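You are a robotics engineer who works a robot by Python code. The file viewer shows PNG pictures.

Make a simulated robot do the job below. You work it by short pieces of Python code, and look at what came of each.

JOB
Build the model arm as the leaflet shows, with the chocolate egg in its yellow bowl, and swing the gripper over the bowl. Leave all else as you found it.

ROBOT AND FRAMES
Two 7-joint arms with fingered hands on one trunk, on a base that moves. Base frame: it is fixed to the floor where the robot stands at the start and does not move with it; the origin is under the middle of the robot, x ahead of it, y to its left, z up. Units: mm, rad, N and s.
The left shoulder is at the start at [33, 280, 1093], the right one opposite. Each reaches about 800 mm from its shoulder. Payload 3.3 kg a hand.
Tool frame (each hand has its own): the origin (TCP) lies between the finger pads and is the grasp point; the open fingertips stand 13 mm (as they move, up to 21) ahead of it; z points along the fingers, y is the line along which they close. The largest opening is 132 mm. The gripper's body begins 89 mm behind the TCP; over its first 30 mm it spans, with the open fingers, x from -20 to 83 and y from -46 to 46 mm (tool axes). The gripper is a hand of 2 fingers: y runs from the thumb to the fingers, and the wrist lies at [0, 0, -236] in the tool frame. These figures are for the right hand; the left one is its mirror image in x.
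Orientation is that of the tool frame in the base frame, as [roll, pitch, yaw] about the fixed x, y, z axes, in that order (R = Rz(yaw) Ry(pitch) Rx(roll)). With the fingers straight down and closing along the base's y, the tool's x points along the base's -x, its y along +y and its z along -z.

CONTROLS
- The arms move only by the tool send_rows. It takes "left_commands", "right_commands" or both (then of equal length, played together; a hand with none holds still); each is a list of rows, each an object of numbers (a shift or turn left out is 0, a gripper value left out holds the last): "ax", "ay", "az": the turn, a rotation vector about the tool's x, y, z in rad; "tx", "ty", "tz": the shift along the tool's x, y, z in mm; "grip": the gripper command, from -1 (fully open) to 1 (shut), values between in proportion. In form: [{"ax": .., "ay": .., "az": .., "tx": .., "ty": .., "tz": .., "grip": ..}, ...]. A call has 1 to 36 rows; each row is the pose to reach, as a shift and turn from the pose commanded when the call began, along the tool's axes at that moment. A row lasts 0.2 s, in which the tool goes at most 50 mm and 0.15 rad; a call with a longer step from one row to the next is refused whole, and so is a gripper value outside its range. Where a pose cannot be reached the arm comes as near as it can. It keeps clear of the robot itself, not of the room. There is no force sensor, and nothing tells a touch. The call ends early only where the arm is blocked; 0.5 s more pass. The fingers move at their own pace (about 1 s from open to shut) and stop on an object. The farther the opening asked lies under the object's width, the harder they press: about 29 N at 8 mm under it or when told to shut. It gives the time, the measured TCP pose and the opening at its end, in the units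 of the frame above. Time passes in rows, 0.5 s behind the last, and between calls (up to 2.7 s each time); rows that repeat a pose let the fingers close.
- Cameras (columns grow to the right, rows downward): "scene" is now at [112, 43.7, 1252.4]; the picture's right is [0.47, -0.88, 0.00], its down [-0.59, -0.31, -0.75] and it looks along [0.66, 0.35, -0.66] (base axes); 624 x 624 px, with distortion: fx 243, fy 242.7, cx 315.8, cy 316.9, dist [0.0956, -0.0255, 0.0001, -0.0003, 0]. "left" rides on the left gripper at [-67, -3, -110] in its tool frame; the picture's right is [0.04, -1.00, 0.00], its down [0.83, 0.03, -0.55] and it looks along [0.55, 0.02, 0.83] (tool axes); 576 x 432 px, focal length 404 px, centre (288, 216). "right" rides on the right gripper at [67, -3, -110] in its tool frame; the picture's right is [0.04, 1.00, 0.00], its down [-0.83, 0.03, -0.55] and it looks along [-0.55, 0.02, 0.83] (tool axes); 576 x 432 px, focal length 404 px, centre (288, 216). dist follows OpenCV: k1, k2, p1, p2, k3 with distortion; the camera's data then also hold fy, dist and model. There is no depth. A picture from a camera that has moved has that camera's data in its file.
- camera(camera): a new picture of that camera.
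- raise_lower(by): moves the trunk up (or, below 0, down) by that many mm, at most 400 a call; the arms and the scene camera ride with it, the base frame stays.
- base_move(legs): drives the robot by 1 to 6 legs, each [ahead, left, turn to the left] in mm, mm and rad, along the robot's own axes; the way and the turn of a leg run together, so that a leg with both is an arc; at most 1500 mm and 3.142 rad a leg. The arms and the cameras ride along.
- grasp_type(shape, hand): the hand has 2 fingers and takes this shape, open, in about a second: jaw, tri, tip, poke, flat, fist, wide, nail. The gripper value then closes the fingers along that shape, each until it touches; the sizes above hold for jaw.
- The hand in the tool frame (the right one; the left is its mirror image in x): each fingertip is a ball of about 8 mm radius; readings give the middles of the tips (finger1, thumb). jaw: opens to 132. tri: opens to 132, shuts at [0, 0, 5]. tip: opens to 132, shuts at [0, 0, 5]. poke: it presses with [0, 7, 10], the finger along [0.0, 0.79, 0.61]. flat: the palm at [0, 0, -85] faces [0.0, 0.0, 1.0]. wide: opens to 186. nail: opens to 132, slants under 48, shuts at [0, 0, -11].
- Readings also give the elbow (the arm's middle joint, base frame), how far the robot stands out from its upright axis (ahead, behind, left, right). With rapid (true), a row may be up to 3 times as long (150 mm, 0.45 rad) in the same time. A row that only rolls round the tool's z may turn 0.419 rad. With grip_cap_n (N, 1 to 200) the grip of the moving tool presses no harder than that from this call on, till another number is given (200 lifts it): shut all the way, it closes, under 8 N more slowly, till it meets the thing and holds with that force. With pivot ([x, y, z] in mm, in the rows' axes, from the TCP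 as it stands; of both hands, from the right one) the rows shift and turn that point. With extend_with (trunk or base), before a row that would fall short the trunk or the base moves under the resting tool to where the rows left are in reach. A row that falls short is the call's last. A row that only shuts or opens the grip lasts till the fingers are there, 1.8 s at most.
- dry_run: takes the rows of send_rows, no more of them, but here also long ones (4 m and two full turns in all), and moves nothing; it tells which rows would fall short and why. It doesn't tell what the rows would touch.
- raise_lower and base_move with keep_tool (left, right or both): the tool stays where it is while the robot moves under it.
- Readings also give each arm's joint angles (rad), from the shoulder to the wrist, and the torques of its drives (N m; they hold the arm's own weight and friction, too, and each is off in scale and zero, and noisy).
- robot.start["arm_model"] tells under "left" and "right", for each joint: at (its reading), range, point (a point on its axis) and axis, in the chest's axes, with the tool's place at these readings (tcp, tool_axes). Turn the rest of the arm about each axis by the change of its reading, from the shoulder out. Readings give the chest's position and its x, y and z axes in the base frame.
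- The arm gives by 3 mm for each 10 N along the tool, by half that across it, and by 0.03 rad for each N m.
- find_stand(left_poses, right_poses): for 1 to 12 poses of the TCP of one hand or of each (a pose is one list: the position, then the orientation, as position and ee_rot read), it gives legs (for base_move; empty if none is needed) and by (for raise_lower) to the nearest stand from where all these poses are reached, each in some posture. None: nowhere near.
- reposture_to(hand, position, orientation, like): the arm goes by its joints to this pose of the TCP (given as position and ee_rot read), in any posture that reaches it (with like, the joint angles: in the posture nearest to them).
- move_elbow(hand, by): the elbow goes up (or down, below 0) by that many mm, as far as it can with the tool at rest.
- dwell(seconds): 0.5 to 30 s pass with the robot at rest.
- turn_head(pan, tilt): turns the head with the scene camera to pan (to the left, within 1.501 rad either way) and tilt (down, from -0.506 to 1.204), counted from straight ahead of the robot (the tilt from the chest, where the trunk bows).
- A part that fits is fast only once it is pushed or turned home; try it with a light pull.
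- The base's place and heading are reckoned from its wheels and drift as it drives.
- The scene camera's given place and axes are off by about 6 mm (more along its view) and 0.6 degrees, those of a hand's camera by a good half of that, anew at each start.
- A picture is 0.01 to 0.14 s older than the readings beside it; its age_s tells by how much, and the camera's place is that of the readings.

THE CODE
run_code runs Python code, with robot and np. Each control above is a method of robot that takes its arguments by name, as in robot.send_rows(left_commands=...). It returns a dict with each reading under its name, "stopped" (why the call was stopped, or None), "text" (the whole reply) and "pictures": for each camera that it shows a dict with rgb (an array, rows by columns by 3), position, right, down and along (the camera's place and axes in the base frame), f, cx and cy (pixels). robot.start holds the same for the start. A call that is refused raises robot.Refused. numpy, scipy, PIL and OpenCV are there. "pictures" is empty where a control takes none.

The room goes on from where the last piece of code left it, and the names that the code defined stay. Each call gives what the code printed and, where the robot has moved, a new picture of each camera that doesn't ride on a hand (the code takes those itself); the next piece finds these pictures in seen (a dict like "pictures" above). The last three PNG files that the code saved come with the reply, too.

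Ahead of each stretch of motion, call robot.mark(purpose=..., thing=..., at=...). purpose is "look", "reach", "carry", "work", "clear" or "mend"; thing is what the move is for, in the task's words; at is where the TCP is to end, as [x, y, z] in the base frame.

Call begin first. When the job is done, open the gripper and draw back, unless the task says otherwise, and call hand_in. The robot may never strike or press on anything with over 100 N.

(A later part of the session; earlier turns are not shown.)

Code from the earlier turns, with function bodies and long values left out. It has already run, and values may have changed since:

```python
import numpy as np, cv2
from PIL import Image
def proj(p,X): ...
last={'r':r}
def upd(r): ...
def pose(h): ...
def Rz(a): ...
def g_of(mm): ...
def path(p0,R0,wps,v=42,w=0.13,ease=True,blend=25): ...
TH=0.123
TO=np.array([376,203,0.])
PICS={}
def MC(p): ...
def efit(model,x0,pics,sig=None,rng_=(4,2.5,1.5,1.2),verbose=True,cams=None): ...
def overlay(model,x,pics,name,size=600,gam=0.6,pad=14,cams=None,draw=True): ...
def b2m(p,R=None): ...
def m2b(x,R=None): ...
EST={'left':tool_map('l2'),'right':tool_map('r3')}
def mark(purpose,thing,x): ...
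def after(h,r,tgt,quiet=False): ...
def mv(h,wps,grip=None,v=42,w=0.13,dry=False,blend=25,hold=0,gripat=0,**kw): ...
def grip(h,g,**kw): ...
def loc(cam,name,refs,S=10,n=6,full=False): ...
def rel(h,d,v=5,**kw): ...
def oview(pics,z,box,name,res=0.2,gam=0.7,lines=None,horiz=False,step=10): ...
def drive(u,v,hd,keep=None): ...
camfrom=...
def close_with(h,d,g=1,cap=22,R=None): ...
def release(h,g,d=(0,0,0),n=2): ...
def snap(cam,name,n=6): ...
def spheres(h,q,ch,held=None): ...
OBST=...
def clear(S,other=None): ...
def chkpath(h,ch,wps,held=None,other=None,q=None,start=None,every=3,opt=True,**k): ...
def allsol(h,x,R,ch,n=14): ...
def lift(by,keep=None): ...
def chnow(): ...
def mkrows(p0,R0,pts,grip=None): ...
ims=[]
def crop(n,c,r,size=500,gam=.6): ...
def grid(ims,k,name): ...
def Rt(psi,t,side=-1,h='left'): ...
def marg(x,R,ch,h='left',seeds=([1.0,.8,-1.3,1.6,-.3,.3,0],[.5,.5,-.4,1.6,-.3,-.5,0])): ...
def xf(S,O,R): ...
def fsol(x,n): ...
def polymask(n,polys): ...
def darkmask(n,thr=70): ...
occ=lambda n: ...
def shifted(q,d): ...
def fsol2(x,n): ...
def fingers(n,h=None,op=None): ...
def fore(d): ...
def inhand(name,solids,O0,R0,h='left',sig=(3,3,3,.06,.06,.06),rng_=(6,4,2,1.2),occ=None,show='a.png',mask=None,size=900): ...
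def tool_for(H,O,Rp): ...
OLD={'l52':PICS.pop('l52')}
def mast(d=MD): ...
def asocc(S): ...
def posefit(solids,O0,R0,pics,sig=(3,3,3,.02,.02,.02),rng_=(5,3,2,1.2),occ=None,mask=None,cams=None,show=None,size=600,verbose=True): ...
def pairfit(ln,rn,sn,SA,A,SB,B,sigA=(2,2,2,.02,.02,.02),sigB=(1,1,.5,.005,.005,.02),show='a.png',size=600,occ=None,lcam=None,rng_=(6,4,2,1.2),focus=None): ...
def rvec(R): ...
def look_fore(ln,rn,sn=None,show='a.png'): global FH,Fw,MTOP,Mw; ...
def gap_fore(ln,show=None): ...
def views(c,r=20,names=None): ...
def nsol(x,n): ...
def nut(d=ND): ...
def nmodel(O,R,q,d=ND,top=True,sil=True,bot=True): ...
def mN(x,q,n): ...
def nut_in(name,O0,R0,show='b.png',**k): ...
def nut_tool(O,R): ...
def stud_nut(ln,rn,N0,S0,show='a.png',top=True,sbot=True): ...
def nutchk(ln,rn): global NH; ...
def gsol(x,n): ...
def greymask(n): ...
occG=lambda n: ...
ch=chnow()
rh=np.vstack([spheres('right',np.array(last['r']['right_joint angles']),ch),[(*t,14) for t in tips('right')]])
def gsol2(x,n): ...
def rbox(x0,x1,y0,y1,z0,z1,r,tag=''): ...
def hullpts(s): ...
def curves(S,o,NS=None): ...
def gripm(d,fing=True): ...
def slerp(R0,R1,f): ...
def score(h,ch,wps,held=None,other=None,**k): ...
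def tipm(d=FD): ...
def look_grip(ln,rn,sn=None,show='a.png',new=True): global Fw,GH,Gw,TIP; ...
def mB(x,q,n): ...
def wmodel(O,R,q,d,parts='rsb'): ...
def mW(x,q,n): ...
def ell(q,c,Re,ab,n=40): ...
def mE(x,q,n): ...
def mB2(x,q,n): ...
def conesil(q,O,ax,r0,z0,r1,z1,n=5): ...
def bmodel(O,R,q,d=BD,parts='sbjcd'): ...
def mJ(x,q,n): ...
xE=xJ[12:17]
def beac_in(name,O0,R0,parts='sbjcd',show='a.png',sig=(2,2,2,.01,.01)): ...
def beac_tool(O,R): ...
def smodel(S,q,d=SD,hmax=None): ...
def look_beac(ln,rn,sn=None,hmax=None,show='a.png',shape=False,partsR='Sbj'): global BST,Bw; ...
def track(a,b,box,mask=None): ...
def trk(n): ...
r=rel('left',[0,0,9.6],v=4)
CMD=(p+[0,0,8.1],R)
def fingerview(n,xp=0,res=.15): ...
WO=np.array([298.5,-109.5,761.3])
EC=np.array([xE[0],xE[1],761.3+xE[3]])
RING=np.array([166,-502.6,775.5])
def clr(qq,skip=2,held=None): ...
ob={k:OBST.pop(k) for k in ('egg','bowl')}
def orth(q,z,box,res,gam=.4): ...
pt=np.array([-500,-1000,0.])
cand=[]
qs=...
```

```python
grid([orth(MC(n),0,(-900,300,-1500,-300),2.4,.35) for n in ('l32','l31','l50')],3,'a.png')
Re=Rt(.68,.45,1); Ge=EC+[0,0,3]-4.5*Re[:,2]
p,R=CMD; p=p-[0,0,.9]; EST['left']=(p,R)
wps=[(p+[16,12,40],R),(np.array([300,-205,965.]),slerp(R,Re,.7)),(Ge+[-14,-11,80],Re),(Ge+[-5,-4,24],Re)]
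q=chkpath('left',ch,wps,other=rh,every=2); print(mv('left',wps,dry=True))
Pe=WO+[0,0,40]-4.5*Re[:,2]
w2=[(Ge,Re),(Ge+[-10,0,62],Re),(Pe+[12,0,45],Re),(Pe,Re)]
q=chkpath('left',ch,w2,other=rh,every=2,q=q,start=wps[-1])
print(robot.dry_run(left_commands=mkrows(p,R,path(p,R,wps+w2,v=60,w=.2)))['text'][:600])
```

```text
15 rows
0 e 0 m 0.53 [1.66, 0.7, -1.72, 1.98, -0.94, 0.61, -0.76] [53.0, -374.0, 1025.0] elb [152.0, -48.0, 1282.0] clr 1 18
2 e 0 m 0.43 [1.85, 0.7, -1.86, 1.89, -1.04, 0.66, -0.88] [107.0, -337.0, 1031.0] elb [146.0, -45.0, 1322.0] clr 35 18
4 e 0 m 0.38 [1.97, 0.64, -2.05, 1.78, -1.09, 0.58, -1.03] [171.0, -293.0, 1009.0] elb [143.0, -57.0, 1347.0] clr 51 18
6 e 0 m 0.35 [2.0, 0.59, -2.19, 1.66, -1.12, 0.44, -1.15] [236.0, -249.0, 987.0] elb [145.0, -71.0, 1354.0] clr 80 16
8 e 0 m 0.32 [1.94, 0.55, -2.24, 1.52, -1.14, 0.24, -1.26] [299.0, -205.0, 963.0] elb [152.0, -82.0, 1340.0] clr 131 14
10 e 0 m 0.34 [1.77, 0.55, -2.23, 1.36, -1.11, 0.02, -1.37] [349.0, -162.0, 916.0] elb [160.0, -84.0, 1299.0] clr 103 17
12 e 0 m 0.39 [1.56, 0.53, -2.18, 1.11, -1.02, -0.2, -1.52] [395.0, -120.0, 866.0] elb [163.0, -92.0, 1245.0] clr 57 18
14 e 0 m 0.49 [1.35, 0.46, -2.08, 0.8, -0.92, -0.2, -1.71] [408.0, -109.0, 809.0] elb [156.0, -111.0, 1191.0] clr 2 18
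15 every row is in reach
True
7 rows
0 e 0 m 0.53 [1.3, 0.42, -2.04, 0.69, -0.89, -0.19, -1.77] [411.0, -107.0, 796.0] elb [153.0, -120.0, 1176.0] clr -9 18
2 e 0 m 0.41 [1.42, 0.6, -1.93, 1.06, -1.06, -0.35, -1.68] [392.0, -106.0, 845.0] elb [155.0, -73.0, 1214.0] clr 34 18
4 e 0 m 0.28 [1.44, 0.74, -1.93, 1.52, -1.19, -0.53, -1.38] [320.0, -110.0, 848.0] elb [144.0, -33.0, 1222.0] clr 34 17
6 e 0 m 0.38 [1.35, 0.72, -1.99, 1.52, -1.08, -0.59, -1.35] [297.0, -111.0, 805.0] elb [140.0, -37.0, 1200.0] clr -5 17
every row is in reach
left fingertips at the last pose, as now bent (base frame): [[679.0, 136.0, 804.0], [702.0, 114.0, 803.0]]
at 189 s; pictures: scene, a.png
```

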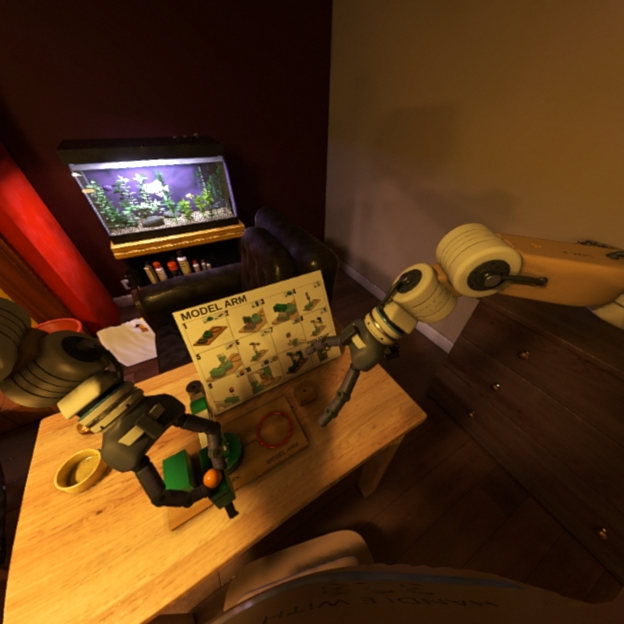

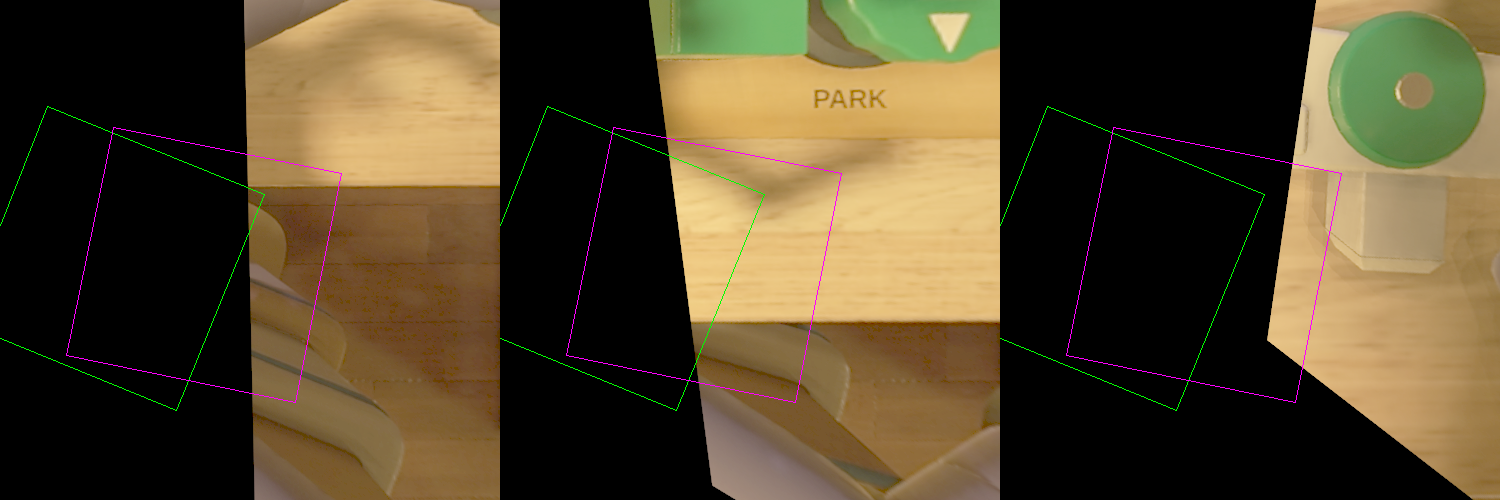

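```python
import inspect
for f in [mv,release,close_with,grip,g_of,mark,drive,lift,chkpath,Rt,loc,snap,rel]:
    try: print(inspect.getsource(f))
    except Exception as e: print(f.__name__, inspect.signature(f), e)
print(CMD); print(p,R); print(wps); print(w2); print(Ge,Pe,Re)
```

```text
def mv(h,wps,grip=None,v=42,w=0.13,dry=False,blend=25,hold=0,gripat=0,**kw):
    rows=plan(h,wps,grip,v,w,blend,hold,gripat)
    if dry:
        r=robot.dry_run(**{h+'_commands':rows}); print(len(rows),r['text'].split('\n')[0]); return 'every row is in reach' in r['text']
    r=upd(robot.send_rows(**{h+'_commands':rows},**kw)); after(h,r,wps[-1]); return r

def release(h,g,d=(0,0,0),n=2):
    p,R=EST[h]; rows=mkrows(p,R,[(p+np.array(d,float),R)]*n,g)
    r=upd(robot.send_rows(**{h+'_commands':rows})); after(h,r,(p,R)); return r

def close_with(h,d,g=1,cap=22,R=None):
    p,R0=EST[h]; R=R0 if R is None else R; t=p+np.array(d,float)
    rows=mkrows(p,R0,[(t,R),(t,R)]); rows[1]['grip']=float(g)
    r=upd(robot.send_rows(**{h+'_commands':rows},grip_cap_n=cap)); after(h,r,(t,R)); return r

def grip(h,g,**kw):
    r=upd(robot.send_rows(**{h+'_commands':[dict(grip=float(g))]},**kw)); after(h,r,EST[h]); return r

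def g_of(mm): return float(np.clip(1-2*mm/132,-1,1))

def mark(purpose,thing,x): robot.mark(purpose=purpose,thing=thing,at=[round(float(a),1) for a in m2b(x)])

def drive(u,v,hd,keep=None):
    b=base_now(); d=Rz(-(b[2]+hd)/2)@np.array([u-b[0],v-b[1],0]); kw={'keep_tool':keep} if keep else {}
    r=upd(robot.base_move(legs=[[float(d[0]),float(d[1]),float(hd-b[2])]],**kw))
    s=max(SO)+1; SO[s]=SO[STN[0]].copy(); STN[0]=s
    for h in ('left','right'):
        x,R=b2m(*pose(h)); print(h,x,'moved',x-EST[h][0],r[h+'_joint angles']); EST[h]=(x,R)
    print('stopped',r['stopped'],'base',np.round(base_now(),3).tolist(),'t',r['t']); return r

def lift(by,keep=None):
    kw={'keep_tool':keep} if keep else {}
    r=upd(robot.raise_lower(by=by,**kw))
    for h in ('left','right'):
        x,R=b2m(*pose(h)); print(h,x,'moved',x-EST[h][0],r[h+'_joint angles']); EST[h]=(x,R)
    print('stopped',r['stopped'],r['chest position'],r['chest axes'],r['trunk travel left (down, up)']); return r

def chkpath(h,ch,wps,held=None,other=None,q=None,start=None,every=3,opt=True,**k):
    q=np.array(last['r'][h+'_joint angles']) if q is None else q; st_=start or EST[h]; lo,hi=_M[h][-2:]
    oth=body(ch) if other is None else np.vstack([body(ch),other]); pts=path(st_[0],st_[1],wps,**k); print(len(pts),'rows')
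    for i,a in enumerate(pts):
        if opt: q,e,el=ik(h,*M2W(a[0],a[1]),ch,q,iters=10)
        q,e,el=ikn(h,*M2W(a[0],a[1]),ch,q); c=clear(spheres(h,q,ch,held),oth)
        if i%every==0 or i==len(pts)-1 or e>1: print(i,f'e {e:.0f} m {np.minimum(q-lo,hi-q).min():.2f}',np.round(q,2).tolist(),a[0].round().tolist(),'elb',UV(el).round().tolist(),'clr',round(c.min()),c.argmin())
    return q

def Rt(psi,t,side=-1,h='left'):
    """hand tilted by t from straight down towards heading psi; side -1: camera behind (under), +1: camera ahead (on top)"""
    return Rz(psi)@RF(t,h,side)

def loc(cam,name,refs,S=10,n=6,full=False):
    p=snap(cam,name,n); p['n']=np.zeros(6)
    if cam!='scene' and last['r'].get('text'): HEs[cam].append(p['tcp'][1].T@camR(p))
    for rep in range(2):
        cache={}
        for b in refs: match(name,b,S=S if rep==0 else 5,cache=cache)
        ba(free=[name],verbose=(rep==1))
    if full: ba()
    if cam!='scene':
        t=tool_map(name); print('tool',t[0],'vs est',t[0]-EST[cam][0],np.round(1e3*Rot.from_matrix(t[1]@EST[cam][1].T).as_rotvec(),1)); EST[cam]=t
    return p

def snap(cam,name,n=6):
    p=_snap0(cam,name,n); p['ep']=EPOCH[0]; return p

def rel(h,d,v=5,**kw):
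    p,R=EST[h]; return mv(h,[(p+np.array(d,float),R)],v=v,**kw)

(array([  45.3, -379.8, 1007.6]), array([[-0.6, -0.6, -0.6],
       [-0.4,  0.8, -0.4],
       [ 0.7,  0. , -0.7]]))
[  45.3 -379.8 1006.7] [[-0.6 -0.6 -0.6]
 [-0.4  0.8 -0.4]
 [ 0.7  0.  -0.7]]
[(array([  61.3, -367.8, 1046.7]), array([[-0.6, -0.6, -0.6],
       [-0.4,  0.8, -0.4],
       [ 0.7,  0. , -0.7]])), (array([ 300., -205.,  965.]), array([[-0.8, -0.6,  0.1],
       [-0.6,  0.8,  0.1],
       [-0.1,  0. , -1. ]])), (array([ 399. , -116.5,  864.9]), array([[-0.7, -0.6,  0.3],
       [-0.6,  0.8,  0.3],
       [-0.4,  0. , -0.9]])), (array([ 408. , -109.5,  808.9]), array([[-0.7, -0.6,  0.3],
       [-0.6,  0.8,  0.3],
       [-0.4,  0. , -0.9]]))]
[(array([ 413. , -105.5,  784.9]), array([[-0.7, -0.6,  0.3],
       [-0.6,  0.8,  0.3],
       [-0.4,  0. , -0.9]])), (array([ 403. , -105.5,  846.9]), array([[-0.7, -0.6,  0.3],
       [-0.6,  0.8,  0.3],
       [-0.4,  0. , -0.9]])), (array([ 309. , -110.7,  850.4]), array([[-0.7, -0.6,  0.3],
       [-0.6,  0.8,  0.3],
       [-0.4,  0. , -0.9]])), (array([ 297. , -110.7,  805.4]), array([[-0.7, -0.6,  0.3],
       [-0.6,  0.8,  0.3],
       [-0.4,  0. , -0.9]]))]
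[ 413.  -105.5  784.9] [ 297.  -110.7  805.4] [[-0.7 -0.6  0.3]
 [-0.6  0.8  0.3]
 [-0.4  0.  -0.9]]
at 189 s; pictures: none, as the robot has not moved
```

```python
# find best stored views of the leaflet
c=np.array([330,-595,900.])
res=[]
for n in PICS:
    q=MC(n); d=c-q['position']; z=d@q['along']
    if z<50: continue
    uv=proj(q,c); H,W=q['rgb'].shape[:2]
    if 60<uv[0]<W-60 and 60<uv[1]<H-60: res.append((q['f']/z,n))
res.sort(reverse=True); print([(round(a,2),n) for a,n in res[:14]])
ims=[]
for a,n in res[:6]:
    q=MC(n); im=q['rgb']; im=(255*(im/255.)**.7).astype(np.uint8)
    if q['down'][2]>0: im=im[::-1,::-1]
    im=cv2.resize(im,(768,576),interpolation=cv2.INTER_CUBIC).copy(); cv2.putText(im,n,(5,20),0,.7,(255,255,255),2); ims.append(im)
grid(ims,2,'a.png')
```

```text
Traceback (most recent call last):
  File "code196", line 6, in <module>
    q=MC(n); d=c-q['position']; z=d@q['along']
  File "code28", line 19, in MC
    o,R=cam_map(p); q={k:p[k] for k in ('f','cx','cy','rgb','fy','dist') if k in p}
        ~~~~~~~^^^
  File "code28", line 10, in cam_map
    dc=DC[p['cam']] if dc is None else dc; so=SO[p['stn']] if so is None else so; n=p['n'] if n is None else n
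                                                                                    ~^^^^^
KeyError: 'n'
at 189 s; pictures: none, as the robot has not moved
```

```python
res=[]
for n in PICS:
    if 'n' not in PICS[n]: print('no n',n); continue
    q=MC(n); d=c-q['position']; z=d@q['along']
    if z<50: continue
    uv=proj(q,c); H,W=q['rgb'].shape[:2]
    if 60<uv[0]<W-60 and 60<uv[1]<H-60: res.append((q['f']/z,n))
res.sort(reverse=True); print([(round(a,2),n) for a,n in res[:14]])
ims=[]
for a,n in res[:6]:
    q=MC(n); im=q['rgb']; im=(255*(im/255.)**.7).astype(np.uint8)
    if q['down'][2]>0: im=im[::-1,::-1]
    im=cv2.resize(im,(768,576),interpolation=cv2.INTER_CUBIC).copy(); cv2.putText(im,n,(5,20),0,.7,(255,255,255),2); ims.append(im)
grid(ims,2,'a.png')
```

```text
no n l4
no n l12
no n l13
no n l23
no n l24
no n l35
[(np.float64(1.73), 'l37'), (np.float64(1.42), 'h1'), (np.float64(1.2), 'l64'), (np.float64(1.19), 'l63'), (np.float64(1.19), 'l65'), (np.float64(1.17), 'l62'), (np.float64(1.15), 'l61'), (np.float64(0.89), 'r39'), (np.float64(0.89), 'r35'), (np.float64(0.89), 'r43'), (np.float64(0.89), 'r40'), (np.float64(0.89), 'r36'), (np.float64(0.89), 'r34'), (np.float64(0.89), 'r42')]
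at 189 s; pictures: a.png
```

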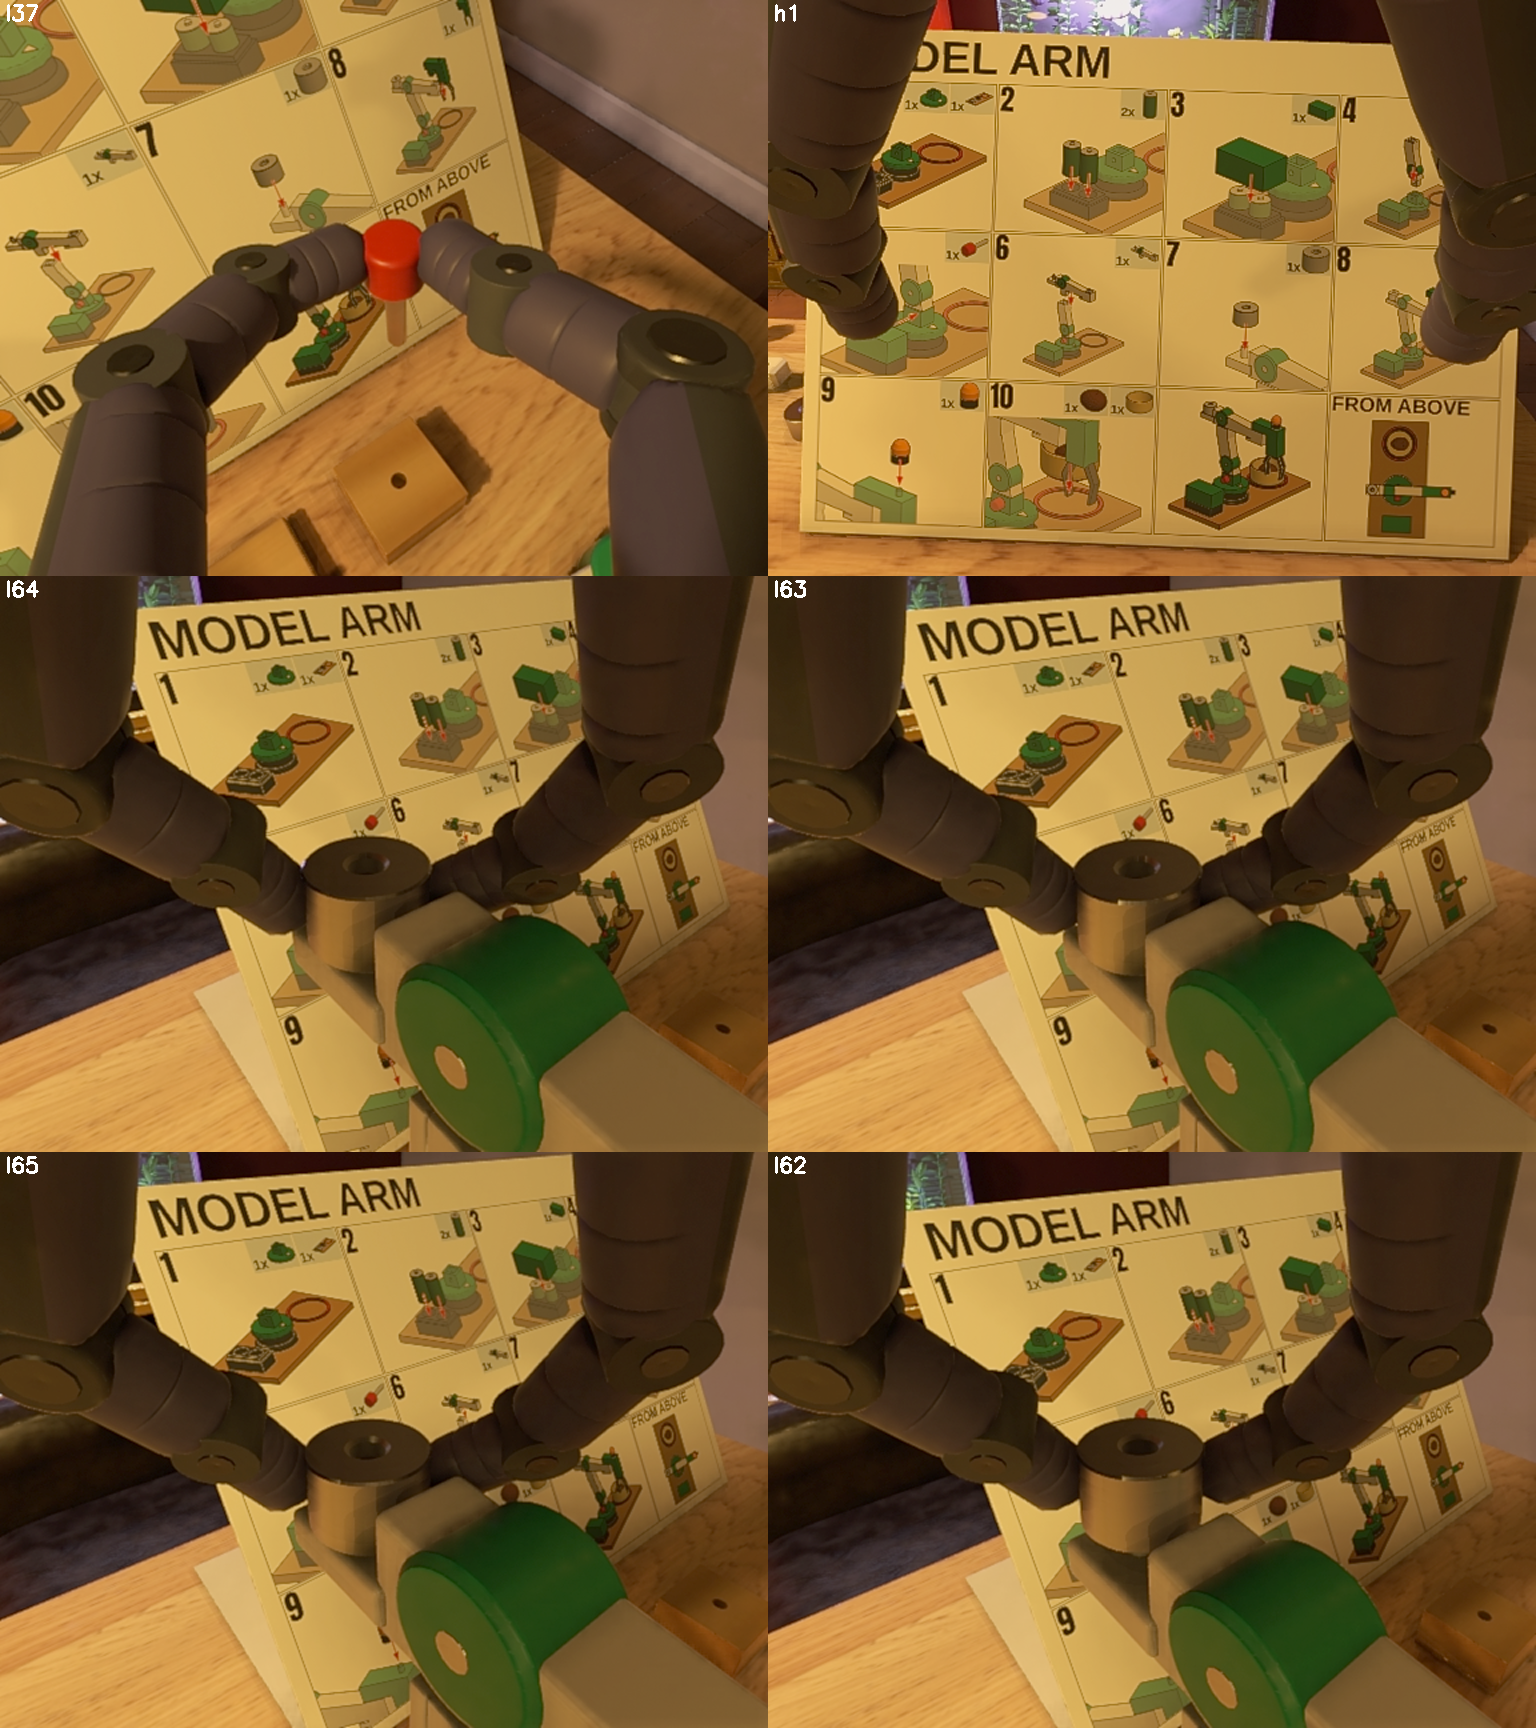

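```python
EST['left']=CMD
mark('clear','beacon',wps[0][0])
r=release('left',g_of(40),d=(0,0,-.9)); EST['left']=(p,R)
print(r['stopped'],r['text'][:400])
snap('left','l87'); OLD['l87']=PICS.pop('l87'); Image.fromarray(OLD['l87']['rgb']).save('a.png')
```

```text
Traceback (most recent call last):
  File "code198", line 3, in <module>
    mark('clear','beacon',wps[0][0])
    ~~~~^^^^^^^^^^^^^^^^^^^^^^^^^^^^
  File "code31", line 17, in mark
    def mark(purpose,thing,x): robot.mark(purpose=purpose,thing=thing,at=[round(float(a),1) for a in m2b(x)])
                                                                                                     ~~~^^^
  File "code31", line 13, in m2b
    so=SO[STN[0]]; S=Rz(so[2]); p=W(*(S.T@(np.array(x,float)-C_-[so[0],so[1],0])+C_))
                                  ~^^^^^^^^^^^^^^^^^^^^^^^^^^^^^^^^^^^^^^^^^^^^^^^^^^
TypeError: 'int' object is not callable
at 189 s; pictures: none, as the robot has not moved
```

```python
def W(u,v,z): return TO+Rz(TH)@np.array([u,v,z],float)
import types,dis
def gl(co):
    s={i.argval for i in dis.get_instructions(co) if i.opname=='LOAD_GLOBAL'}
    for k in co.co_consts:
        if isinstance(k,types.CodeType): s|=gl(k)
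    return s
def deps(names):
    for k_,v_ in list(globals().items()):
        if isinstance(v_,types.FunctionType) and v_.__code__.co_filename.startswith('code'):
            x_=gl(v_.__code__)&set(names)
            if x_: print(k_,x_)
deps(['H','c','z','d','res','uv','im','ims','a','n','q','f','L','k','i','l'])
print(m2b(wps[0][0]), b2m(*pose('left')), EST['left'])
```

```text
[ 482.8 -157.4 1046.7] (array([  47.9, -380.2, 1008. ]), array([[-0.6, -0.6, -0.6],
       [-0.4,  0.8, -0.4],
       [ 0.7,  0. , -0.7]])) (array([  45.3, -379.8, 1007.6]), array([[-0.6, -0.6, -0.6],
       [-0.4,  0.8, -0.4],
       [ 0.7,  0. , -0.7]]))
at 189 s; pictures: none, as the robot has not moved
```

```python
EST['left']=CMD
mark('clear','beacon',wps[0][0])
r=release('left',g_of(40),d=(0,0,-.9)); EST['left']=(p,R)
print(r['stopped'],r['text'][:400])
snap('left','l87'); OLD['l87']=PICS.pop('l87'); Image.fromarray(OLD['l87']['rgb']).save('a.png')
print(mv('left',wps,grip=g_of(52),gripat=.9,dry=True))
```

```text
left t 189.8 stop None at [  48.1 -380.2 1008.2] err [ 2.8 -0.4  0.6] [4.0, 1.0, -5.0] open 41.0 tips [[-0.3, 28.3, 4.9], [0.4, -29.2, 3.7]] 
   q [1.606, 0.668, -1.714, 1.979, -0.942, 0.552, -0.77] tq [12.2, -0.23, 6.13, 0.14, 0.74, 0.41, -0.04] elb [ 152.9  -53.1 1267.9]
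None t: 189.8
left_position: [471.1, -171.2, 1008.2]
left_ee_rot: [3.119, -0.757, -2.372]
left_opening: 41.0
left_shape: jaw
left_fingertips: [[-0.3, 28.3, 4.9], [0.4, -29.2, 3.7]]
left_joint angles: [1.606, 0.668, -1.714, 1.979, -0.942, 0.552, -0.77]
left_joint torques: [12.2, -0.23, 6.13, 0.14, 0.74, 0.41, -0.04]
left_elbow: [538.1, 165.7, 1267.9]
right_position: [537.3, -369.3, 1036.7]
right_ee_rot:
l87 he [ -67.2   -2.5 -110.3] [-0.0007, -0.0006, -0.0014]
15 every row is in reach
True
at 190 s; pictures: scene, a.png
```

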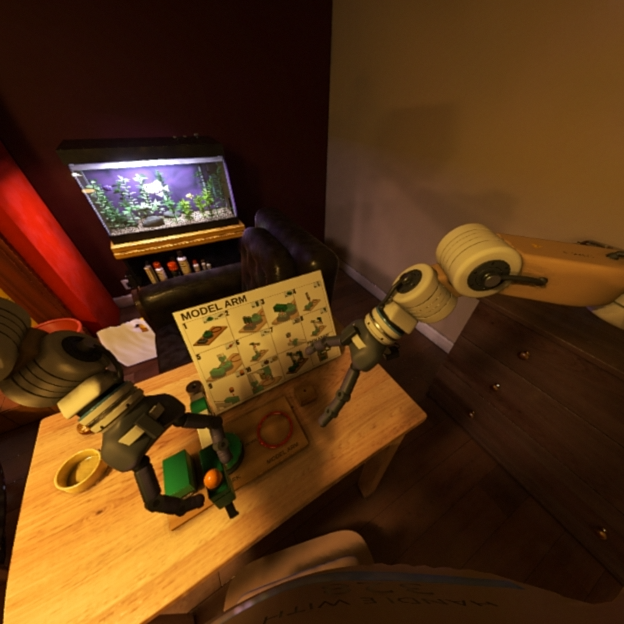

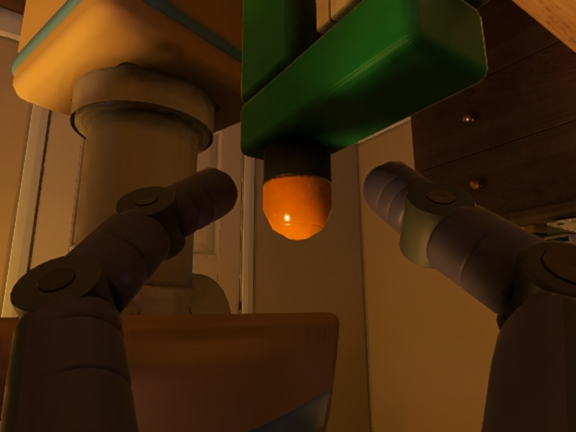

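```python
print({k_:type(v_) for k_,v_ in OBST.items()} if isinstance(OBST,dict) else OBST)
ch=chnow()
_=chkpath('left',ch,wps,every=1)
```

```text
{'mast': <class 'list'>, 'turn': <class 'list'>, 'cover': <class 'list'>, 'fore': <class 'list'>, 'beacon': <class 'list'>, 'nut': <class 'list'>, 'mgrip': <class 'list'>, 'egg': <class 'list'>, 'bowl': <class 'list'>}
15 rows
0 e 0 m 0.53 [1.66, 0.7, -1.73, 1.98, -0.94, 0.6, -0.77] [53.0, -374.0, 1025.0] elb [152.0, -48.0, 1283.0] clr 1 18
1 e 0 m 0.48 [1.76, 0.71, -1.77, 1.95, -0.98, 0.67, -0.8] [75.0, -359.0, 1041.0] elb [148.0, -42.0, 1305.0] clr 27 18
2 e 0 m 0.43 [1.84, 0.7, -1.86, 1.89, -1.03, 0.65, -0.88] [107.0, -337.0, 1031.0] elb [146.0, -45.0, 1323.0] clr 35 18
3 e 0 m 0.40 [1.91, 0.67, -1.96, 1.83, -1.07, 0.62, -0.96] [139.0, -315.0, 1020.0] elb [144.0, -50.0, 1337.0] clr 48 18
4 e 0 m 0.38 [1.96, 0.64, -2.05, 1.77, -1.09, 0.58, -1.03] [171.0, -293.0, 1009.0] elb [144.0, -57.0, 1348.0] clr 51 18
5 e 0 m 0.36 [1.99, 0.61, -2.13, 1.71, -1.1, 0.51, -1.1] [204.0, -271.0, 998.0] elb [144.0, -64.0, 1354.0] clr 63 16
6 e 0 m 0.35 [1.99, 0.58, -2.18, 1.65, -1.12, 0.44, -1.15] [236.0, -249.0, 987.0] elb [145.0, -71.0, 1354.0] clr 80 16
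7 e 0 m 0.34 [1.97, 0.56, -2.22, 1.59, -1.13, 0.35, -1.21] [268.0, -227.0, 976.0] elb [148.0, -77.0, 1350.0] clr 106 16
8 e 0 m 0.33 [1.93, 0.55, -2.24, 1.52, -1.14, 0.24, -1.26] [299.0, -205.0, 963.0] elb [152.0, -82.0, 1341.0] clr 131 14
9 e 0 m 0.33 [1.86, 0.55, -2.24, 1.44, -1.13, 0.13, -1.31] [324.0, -183.0, 940.0] elb [157.0, -83.0, 1322.0] clr 129 17
10 e 0 m 0.34 [1.77, 0.55, -2.23, 1.35, -1.11, 0.01, -1.37] [349.0, -162.0, 916.0] elb [160.0, -84.0, 1299.0] clr 103 17
11 e 0 m 0.36 [1.67, 0.54, -2.21, 1.24, -1.07, -0.1, -1.44] [373.0, -140.0, 892.0] elb [162.0, -87.0, 1274.0] clr 83 17
12 e 0 m 0.39 [1.56, 0.52, -2.17, 1.11, -1.02, -0.2, -1.52] [395.0, -120.0, 866.0] elb [162.0, -92.0, 1246.0] clr 57 18
13 e 0 m 0.44 [1.42, 0.48, -2.13, 0.91, -0.94, -0.2, -1.63] [405.0, -112.0, 829.0] elb [159.0, -104.0, 1211.0] clr 20 18
14 e 0 m 0.49 [1.35, 0.45, -2.08, 0.78, -0.91, -0.19, -1.71] [408.0, -109.0, 809.0] elb [156.0, -113.0, 1191.0] clr 2 18
at 190 s; pictures: none, as the robot has not moved
```

```python
res_=[]
c_=np.array([380,-110,775.])
for n_ in PICS:
    if 'n' not in PICS[n_]: continue
    q_=MC(n_); z_=(c_-q_['position'])@q_['along']
    if z_<50: continue
    uv_=proj(q_,c_); hh,ww=q_['rgb'].shape[:2]
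    if 30<uv_[0]<ww-30 and 30<uv_[1]<hh-30: res_.append((q_['f']/z_,n_))
res_.sort(reverse=True); print([(round(float(a_),2),n_) for a_,n_ in res_[:30]])
grid([crop(n_,c_,150) for a_,n_ in res_[:4]]+[crop(n_,c_,150) for n_ in ('s3','s7')],3,'a.png')
```

```text
[(1.95, 'l17'), (1.88, 'l10'), (1.86, 'l11'), (1.37, 'l5'), (1.3, 'l18'), (1.24, 'l16'), (1.19, 'l15'), (1.16, 'l14'), (0.65, 'r27'), (0.65, 'r22'), (0.65, 'r24'), (0.65, 'r23'), (0.65, 'r20'), (0.65, 'r10'), (0.65, 'r15'), (0.65, 'r25'), (0.65, 'r11'), (0.65, 'r21'), (0.65, 'r26'), (0.65, 'r17'), (0.65, 'r13'), (0.65, 'r16'), (0.65, 'r12'), (0.65, 'r14'), (0.65, 'r18'), (0.65, 'r19'), (0.65, 'r2'), (0.65, 'r3'), (0.65, 'r4'), (0.65, 'r7')]
at 190 s; pictures: a.png
```

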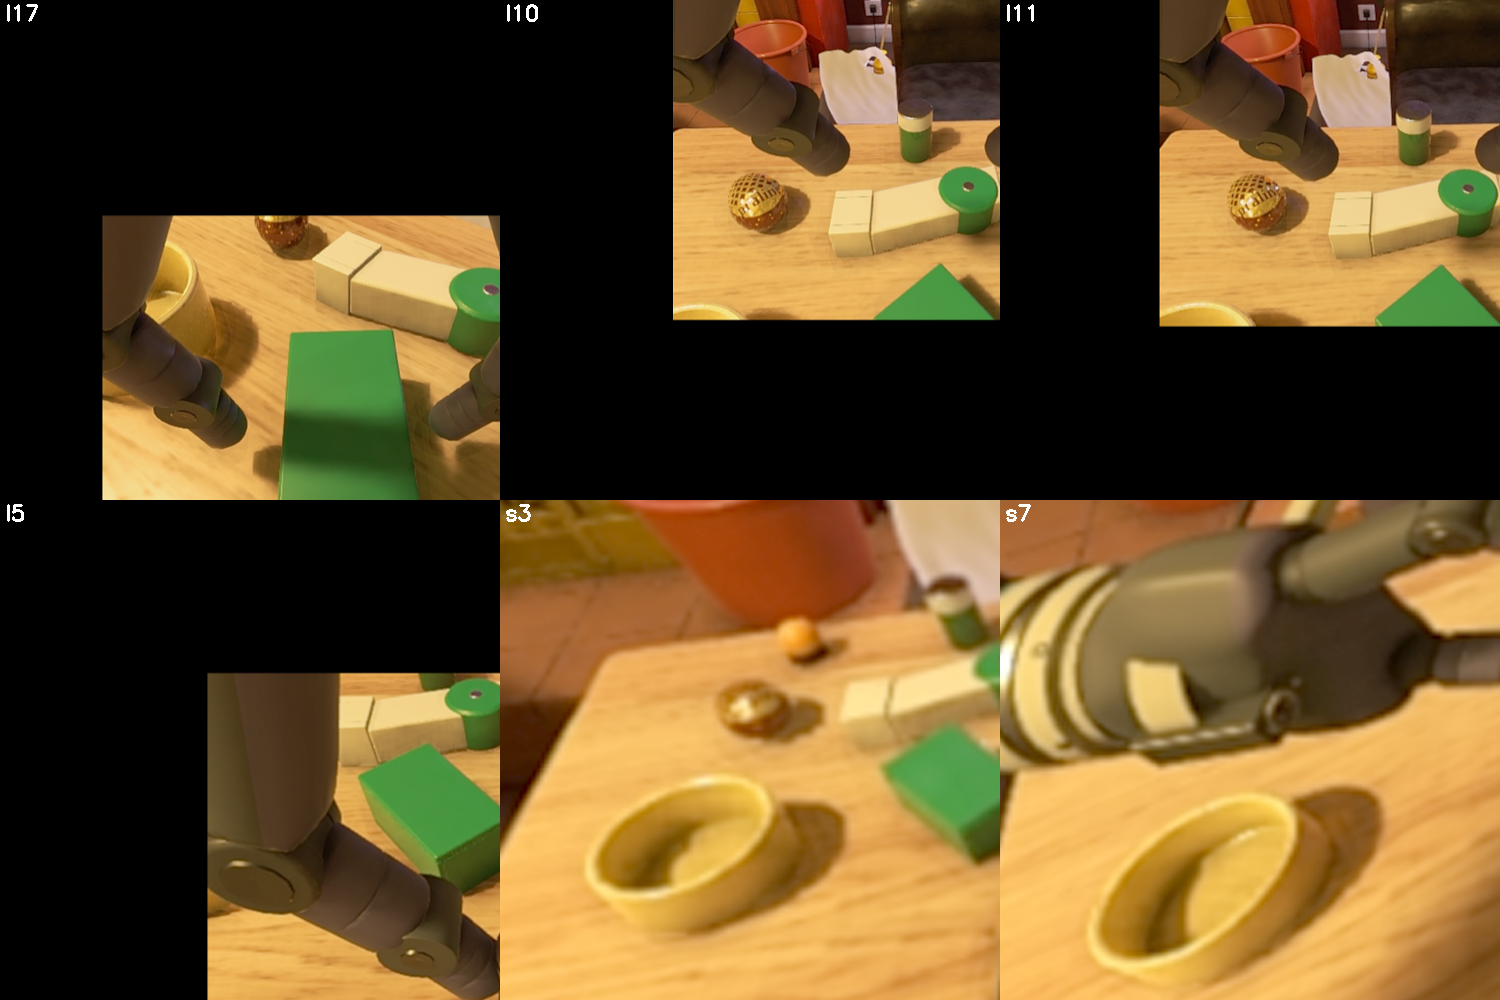

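```python
mark('reach','chocolate egg',Ge)
r=mv('left',wps,grip=g_of(52),gripat=.9)
pp=snap('left','l88'); OLD['l88']=PICS.pop('l88'); Image.fromarray(pp['rgb']).resize((1152,864),Image.BICUBIC).save('a.png')
```

```text
left t 193.8 stop None at [ 408.3 -109.7  808.4] err [ 0.2 -0.2 -0.5] [1.0, 10.0, -2.0] open 52.3 tips [[-0.4, 33.1, 5.1], [0.2, -33.1, 4.2]] 
   q [1.367, 0.44, -2.135, 0.808, -0.902, -0.166, -1.667] tq [16.41, 1.47, 3.07, -1.66, 0.07, -0.32, 0.01] elb [ 157.4 -110.3 1196.2]
l88 he [ -66.9   -2.1 -110.3] [0.0005, -0.0014, 0.0004]
at 194 s; pictures: scene, a.png
```

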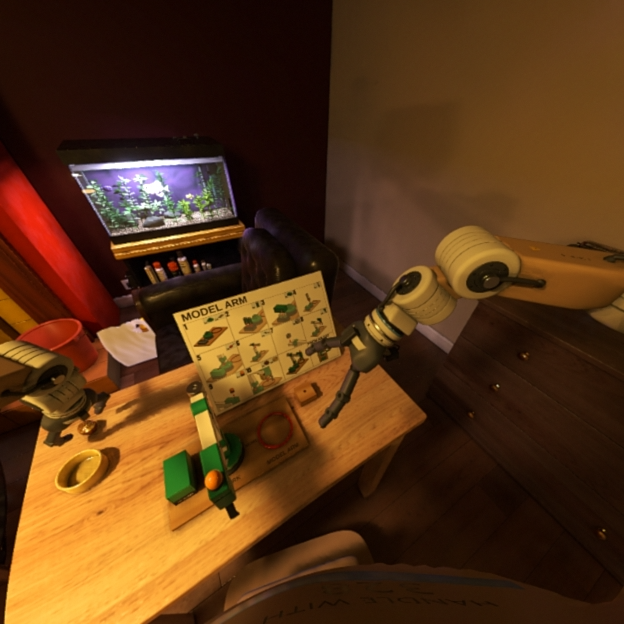

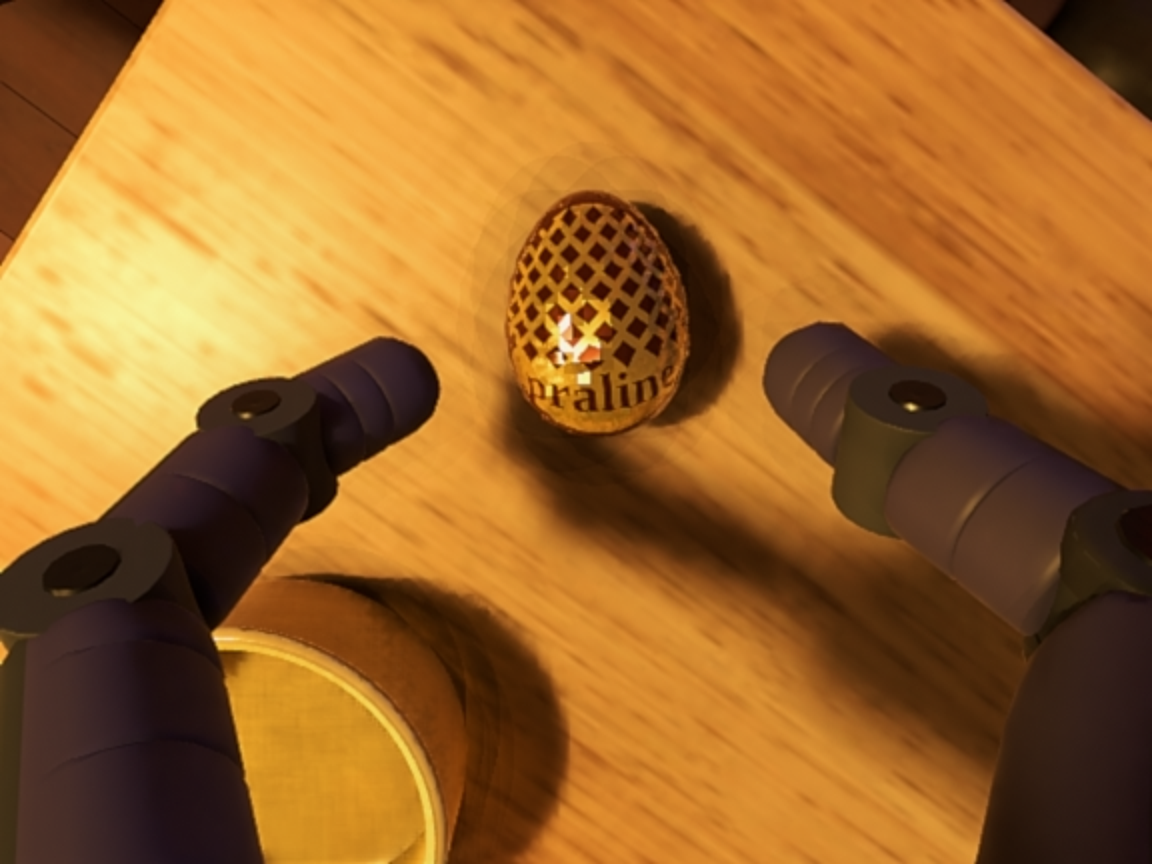

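```python
try:
    loc('left','l89',['l2','l3','l10','l17','l5','s3','s7','l25','l32'])
except Exception as e:
    print('fail',e)
q_=MC('l89')
x_=efit(mE,[414.5,-104.2,22.2,16.6,0.68],['l89'],sig=[10,10,2,1,.3])
overlay(mE,x_,['l89','l10','l17','s3'],'a.png',size=600)
print(EST['left'])
```

```text
l89 he [ -66.9   -2.1 -110.3] [0.0005, -0.0014, 0.0004]
('n', 'l89') [-1.5 -1.8  0.2 -0.5  0.4 -0. ] +- [0.3 0.3 0.4 1.2 1.2 1.1]
l89-l3T 3/3; l89-l17T 4/5; l89-s3T 5/5; l89-s7T 6/6
tool [ 406.1 -110.9  808.8] vs est [-1.9 -1.4 -0.2] [ 1.1  9.6 -3.2]
fit [415.064, -103.868, 21.294, 17.23, 0.716] sd [0.04, 0.05, 0.05, 0.05, 0.01] rms 0.95
(array([ 406.1, -110.9,  808.8]), array([[-0.7, -0.6,  0.3],
       [-0.6,  0.8,  0.3],
       [-0.4,  0. , -0.9]]))
at 194 s; pictures: a.png
```

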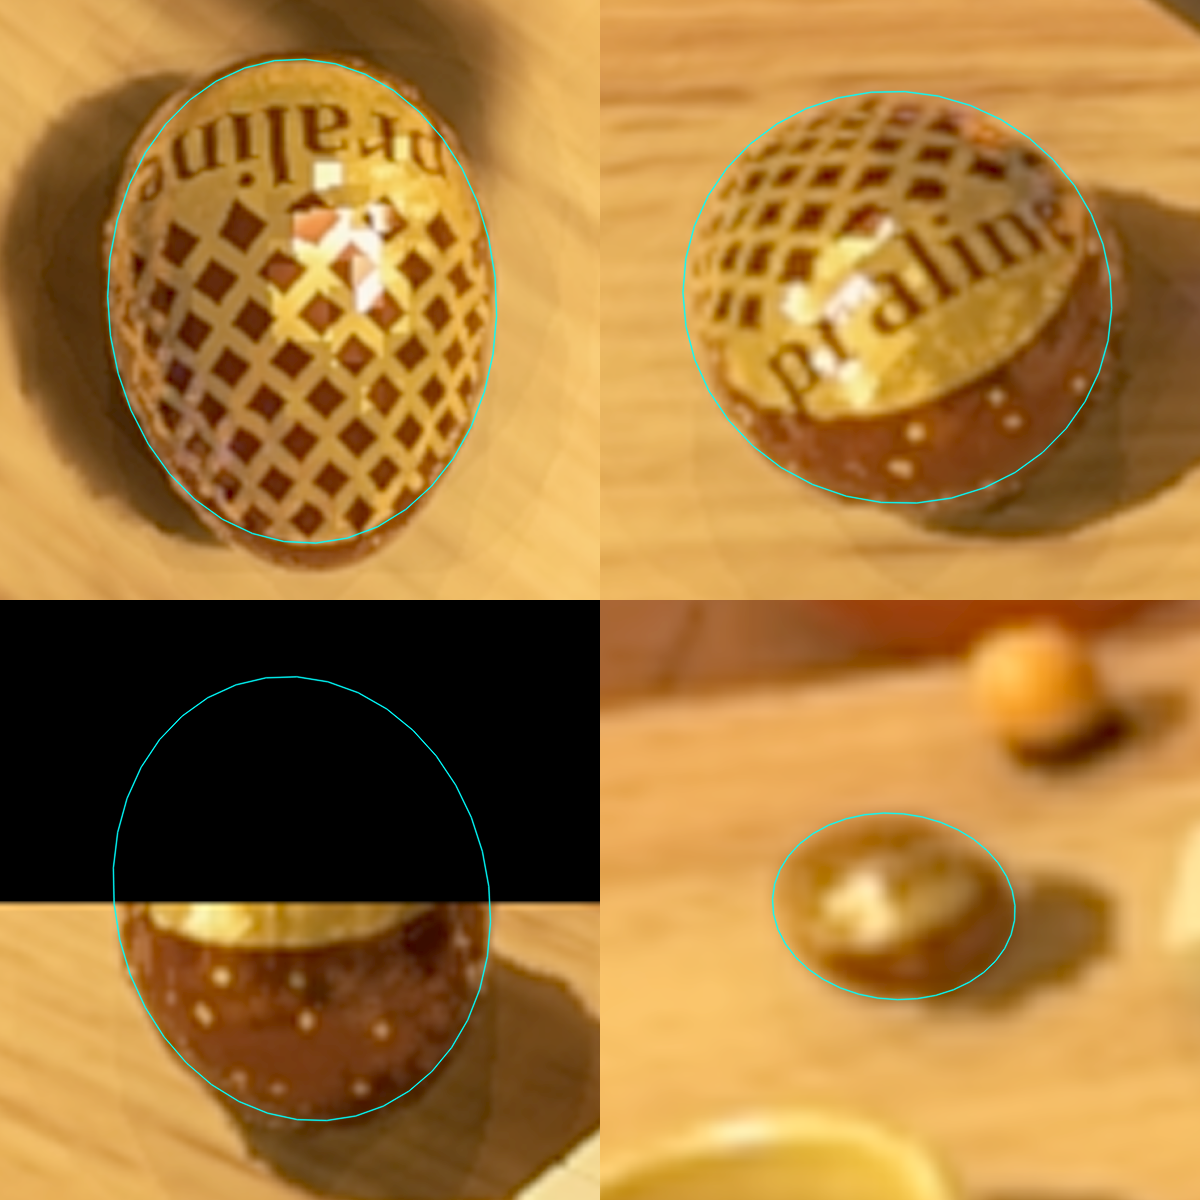

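```python
Re=Rt(0.70,0.45,+1)
EW=np.array([413.4,-105.3,778.3])
Ge=EW+[0,0,4.5]-4.6*Re[:,2]
print(Ge)
mark('reach','chocolate egg',Ge)
p0,R0=EST['left']
rows=mkrows(p0,R0,[(p0+(Ge-p0)*np.array([.8,.8,.55]),Re),(Ge,Re),(Ge,Re),(Ge,Re)])
for k_,g_ in enumerate([g_of(47),g_of(43),g_of(43),1.0]): rows[k_]['grip']=float(g_)
r=upd(robot.send_rows(left_commands=rows,grip_cap_n=5)); after('left',r,(Ge,Re))
pp=snap('left','l90'); OLD['l90']=PICS.pop('l90'); Image.fromarray(pp['rgb']).resize((1152,864),Image.BICUBIC).save('a.png')
```

```text
[ 411.9 -106.6  786.9]
left t 196.5 stop None at [ 414.8 -106.7  788.5] err [ 3.  -0.1  1.6] [4.0, -1.0, -8.0] open 29.2 tips [[0.7, 22.9, 4.9], [0.4, -22.4, 5.0]] 
   q [1.288, 0.361, -2.152, 0.618, -0.852, -0.103, -1.7] tq [16.17, 1.26, 2.35, -1.97, 0.04, -0.32, -0.01] elb [ 148.9 -133.9 1176.6]
l90 he [ -66.5   -3.2 -111.6] [-0.0003, -0.0007, -0.0028]
at 197 s; pictures: scene, a.png
```

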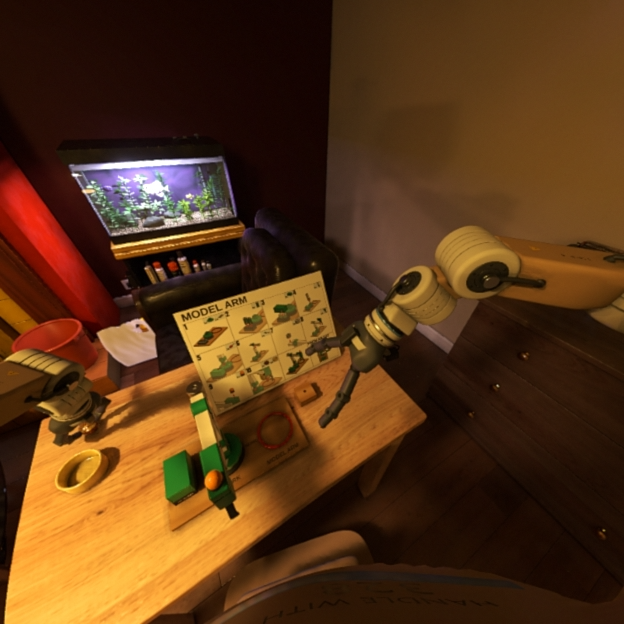

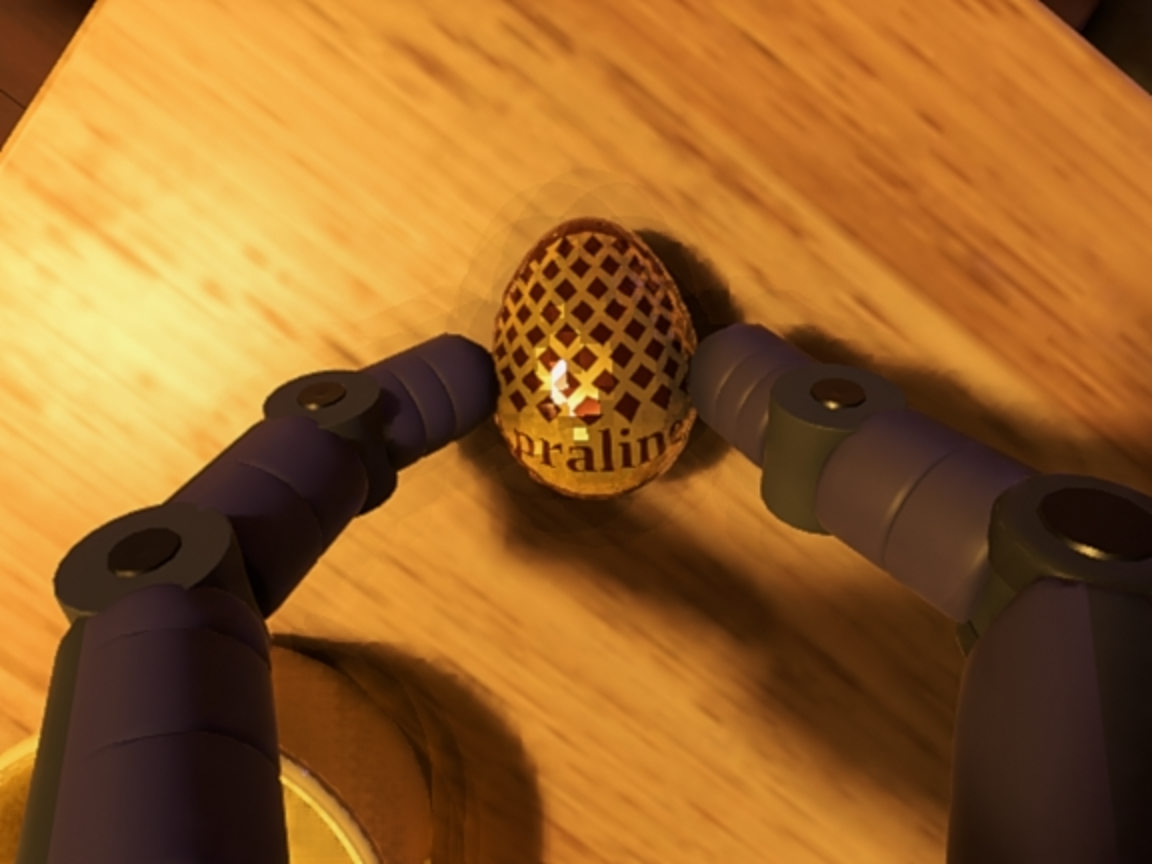

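```python
mark('carry','chocolate egg',Pe)
r=rel('left',(0,0,10),v=6)
pp=snap('left','l91'); OLD['l91']=PICS.pop('l91')
Image.fromarray(np.hstack([cv2.resize(OLD[n_]['rgb'][80:280,190:400],(840,800),interpolation=cv2.INTER_CUBIC) for n_ in ('l90','l91')])).save('a.png')
```

```text
left t 197.5 stop None at [ 415.7 -107.9  798.7] err [ 3.8 -1.3  1.8] [4.0, -1.0, -6.0] open 29.2 tips [[0.7, 22.9, 4.9], [0.4, -22.4, 5.0]] 
   q [1.318, 0.389, -2.145, 0.679, -0.871, -0.126, -1.688] tq [16.73, 1.19, 2.57, -1.71, -0.01, -0.35, 0.0] elb [ 153.2 -127.4 1184.3]
l91 he [ -67.    -0.6 -108.5] [-0.0005, -0.0022, -0.0007]
at 197 s; pictures: scene, a.png
```

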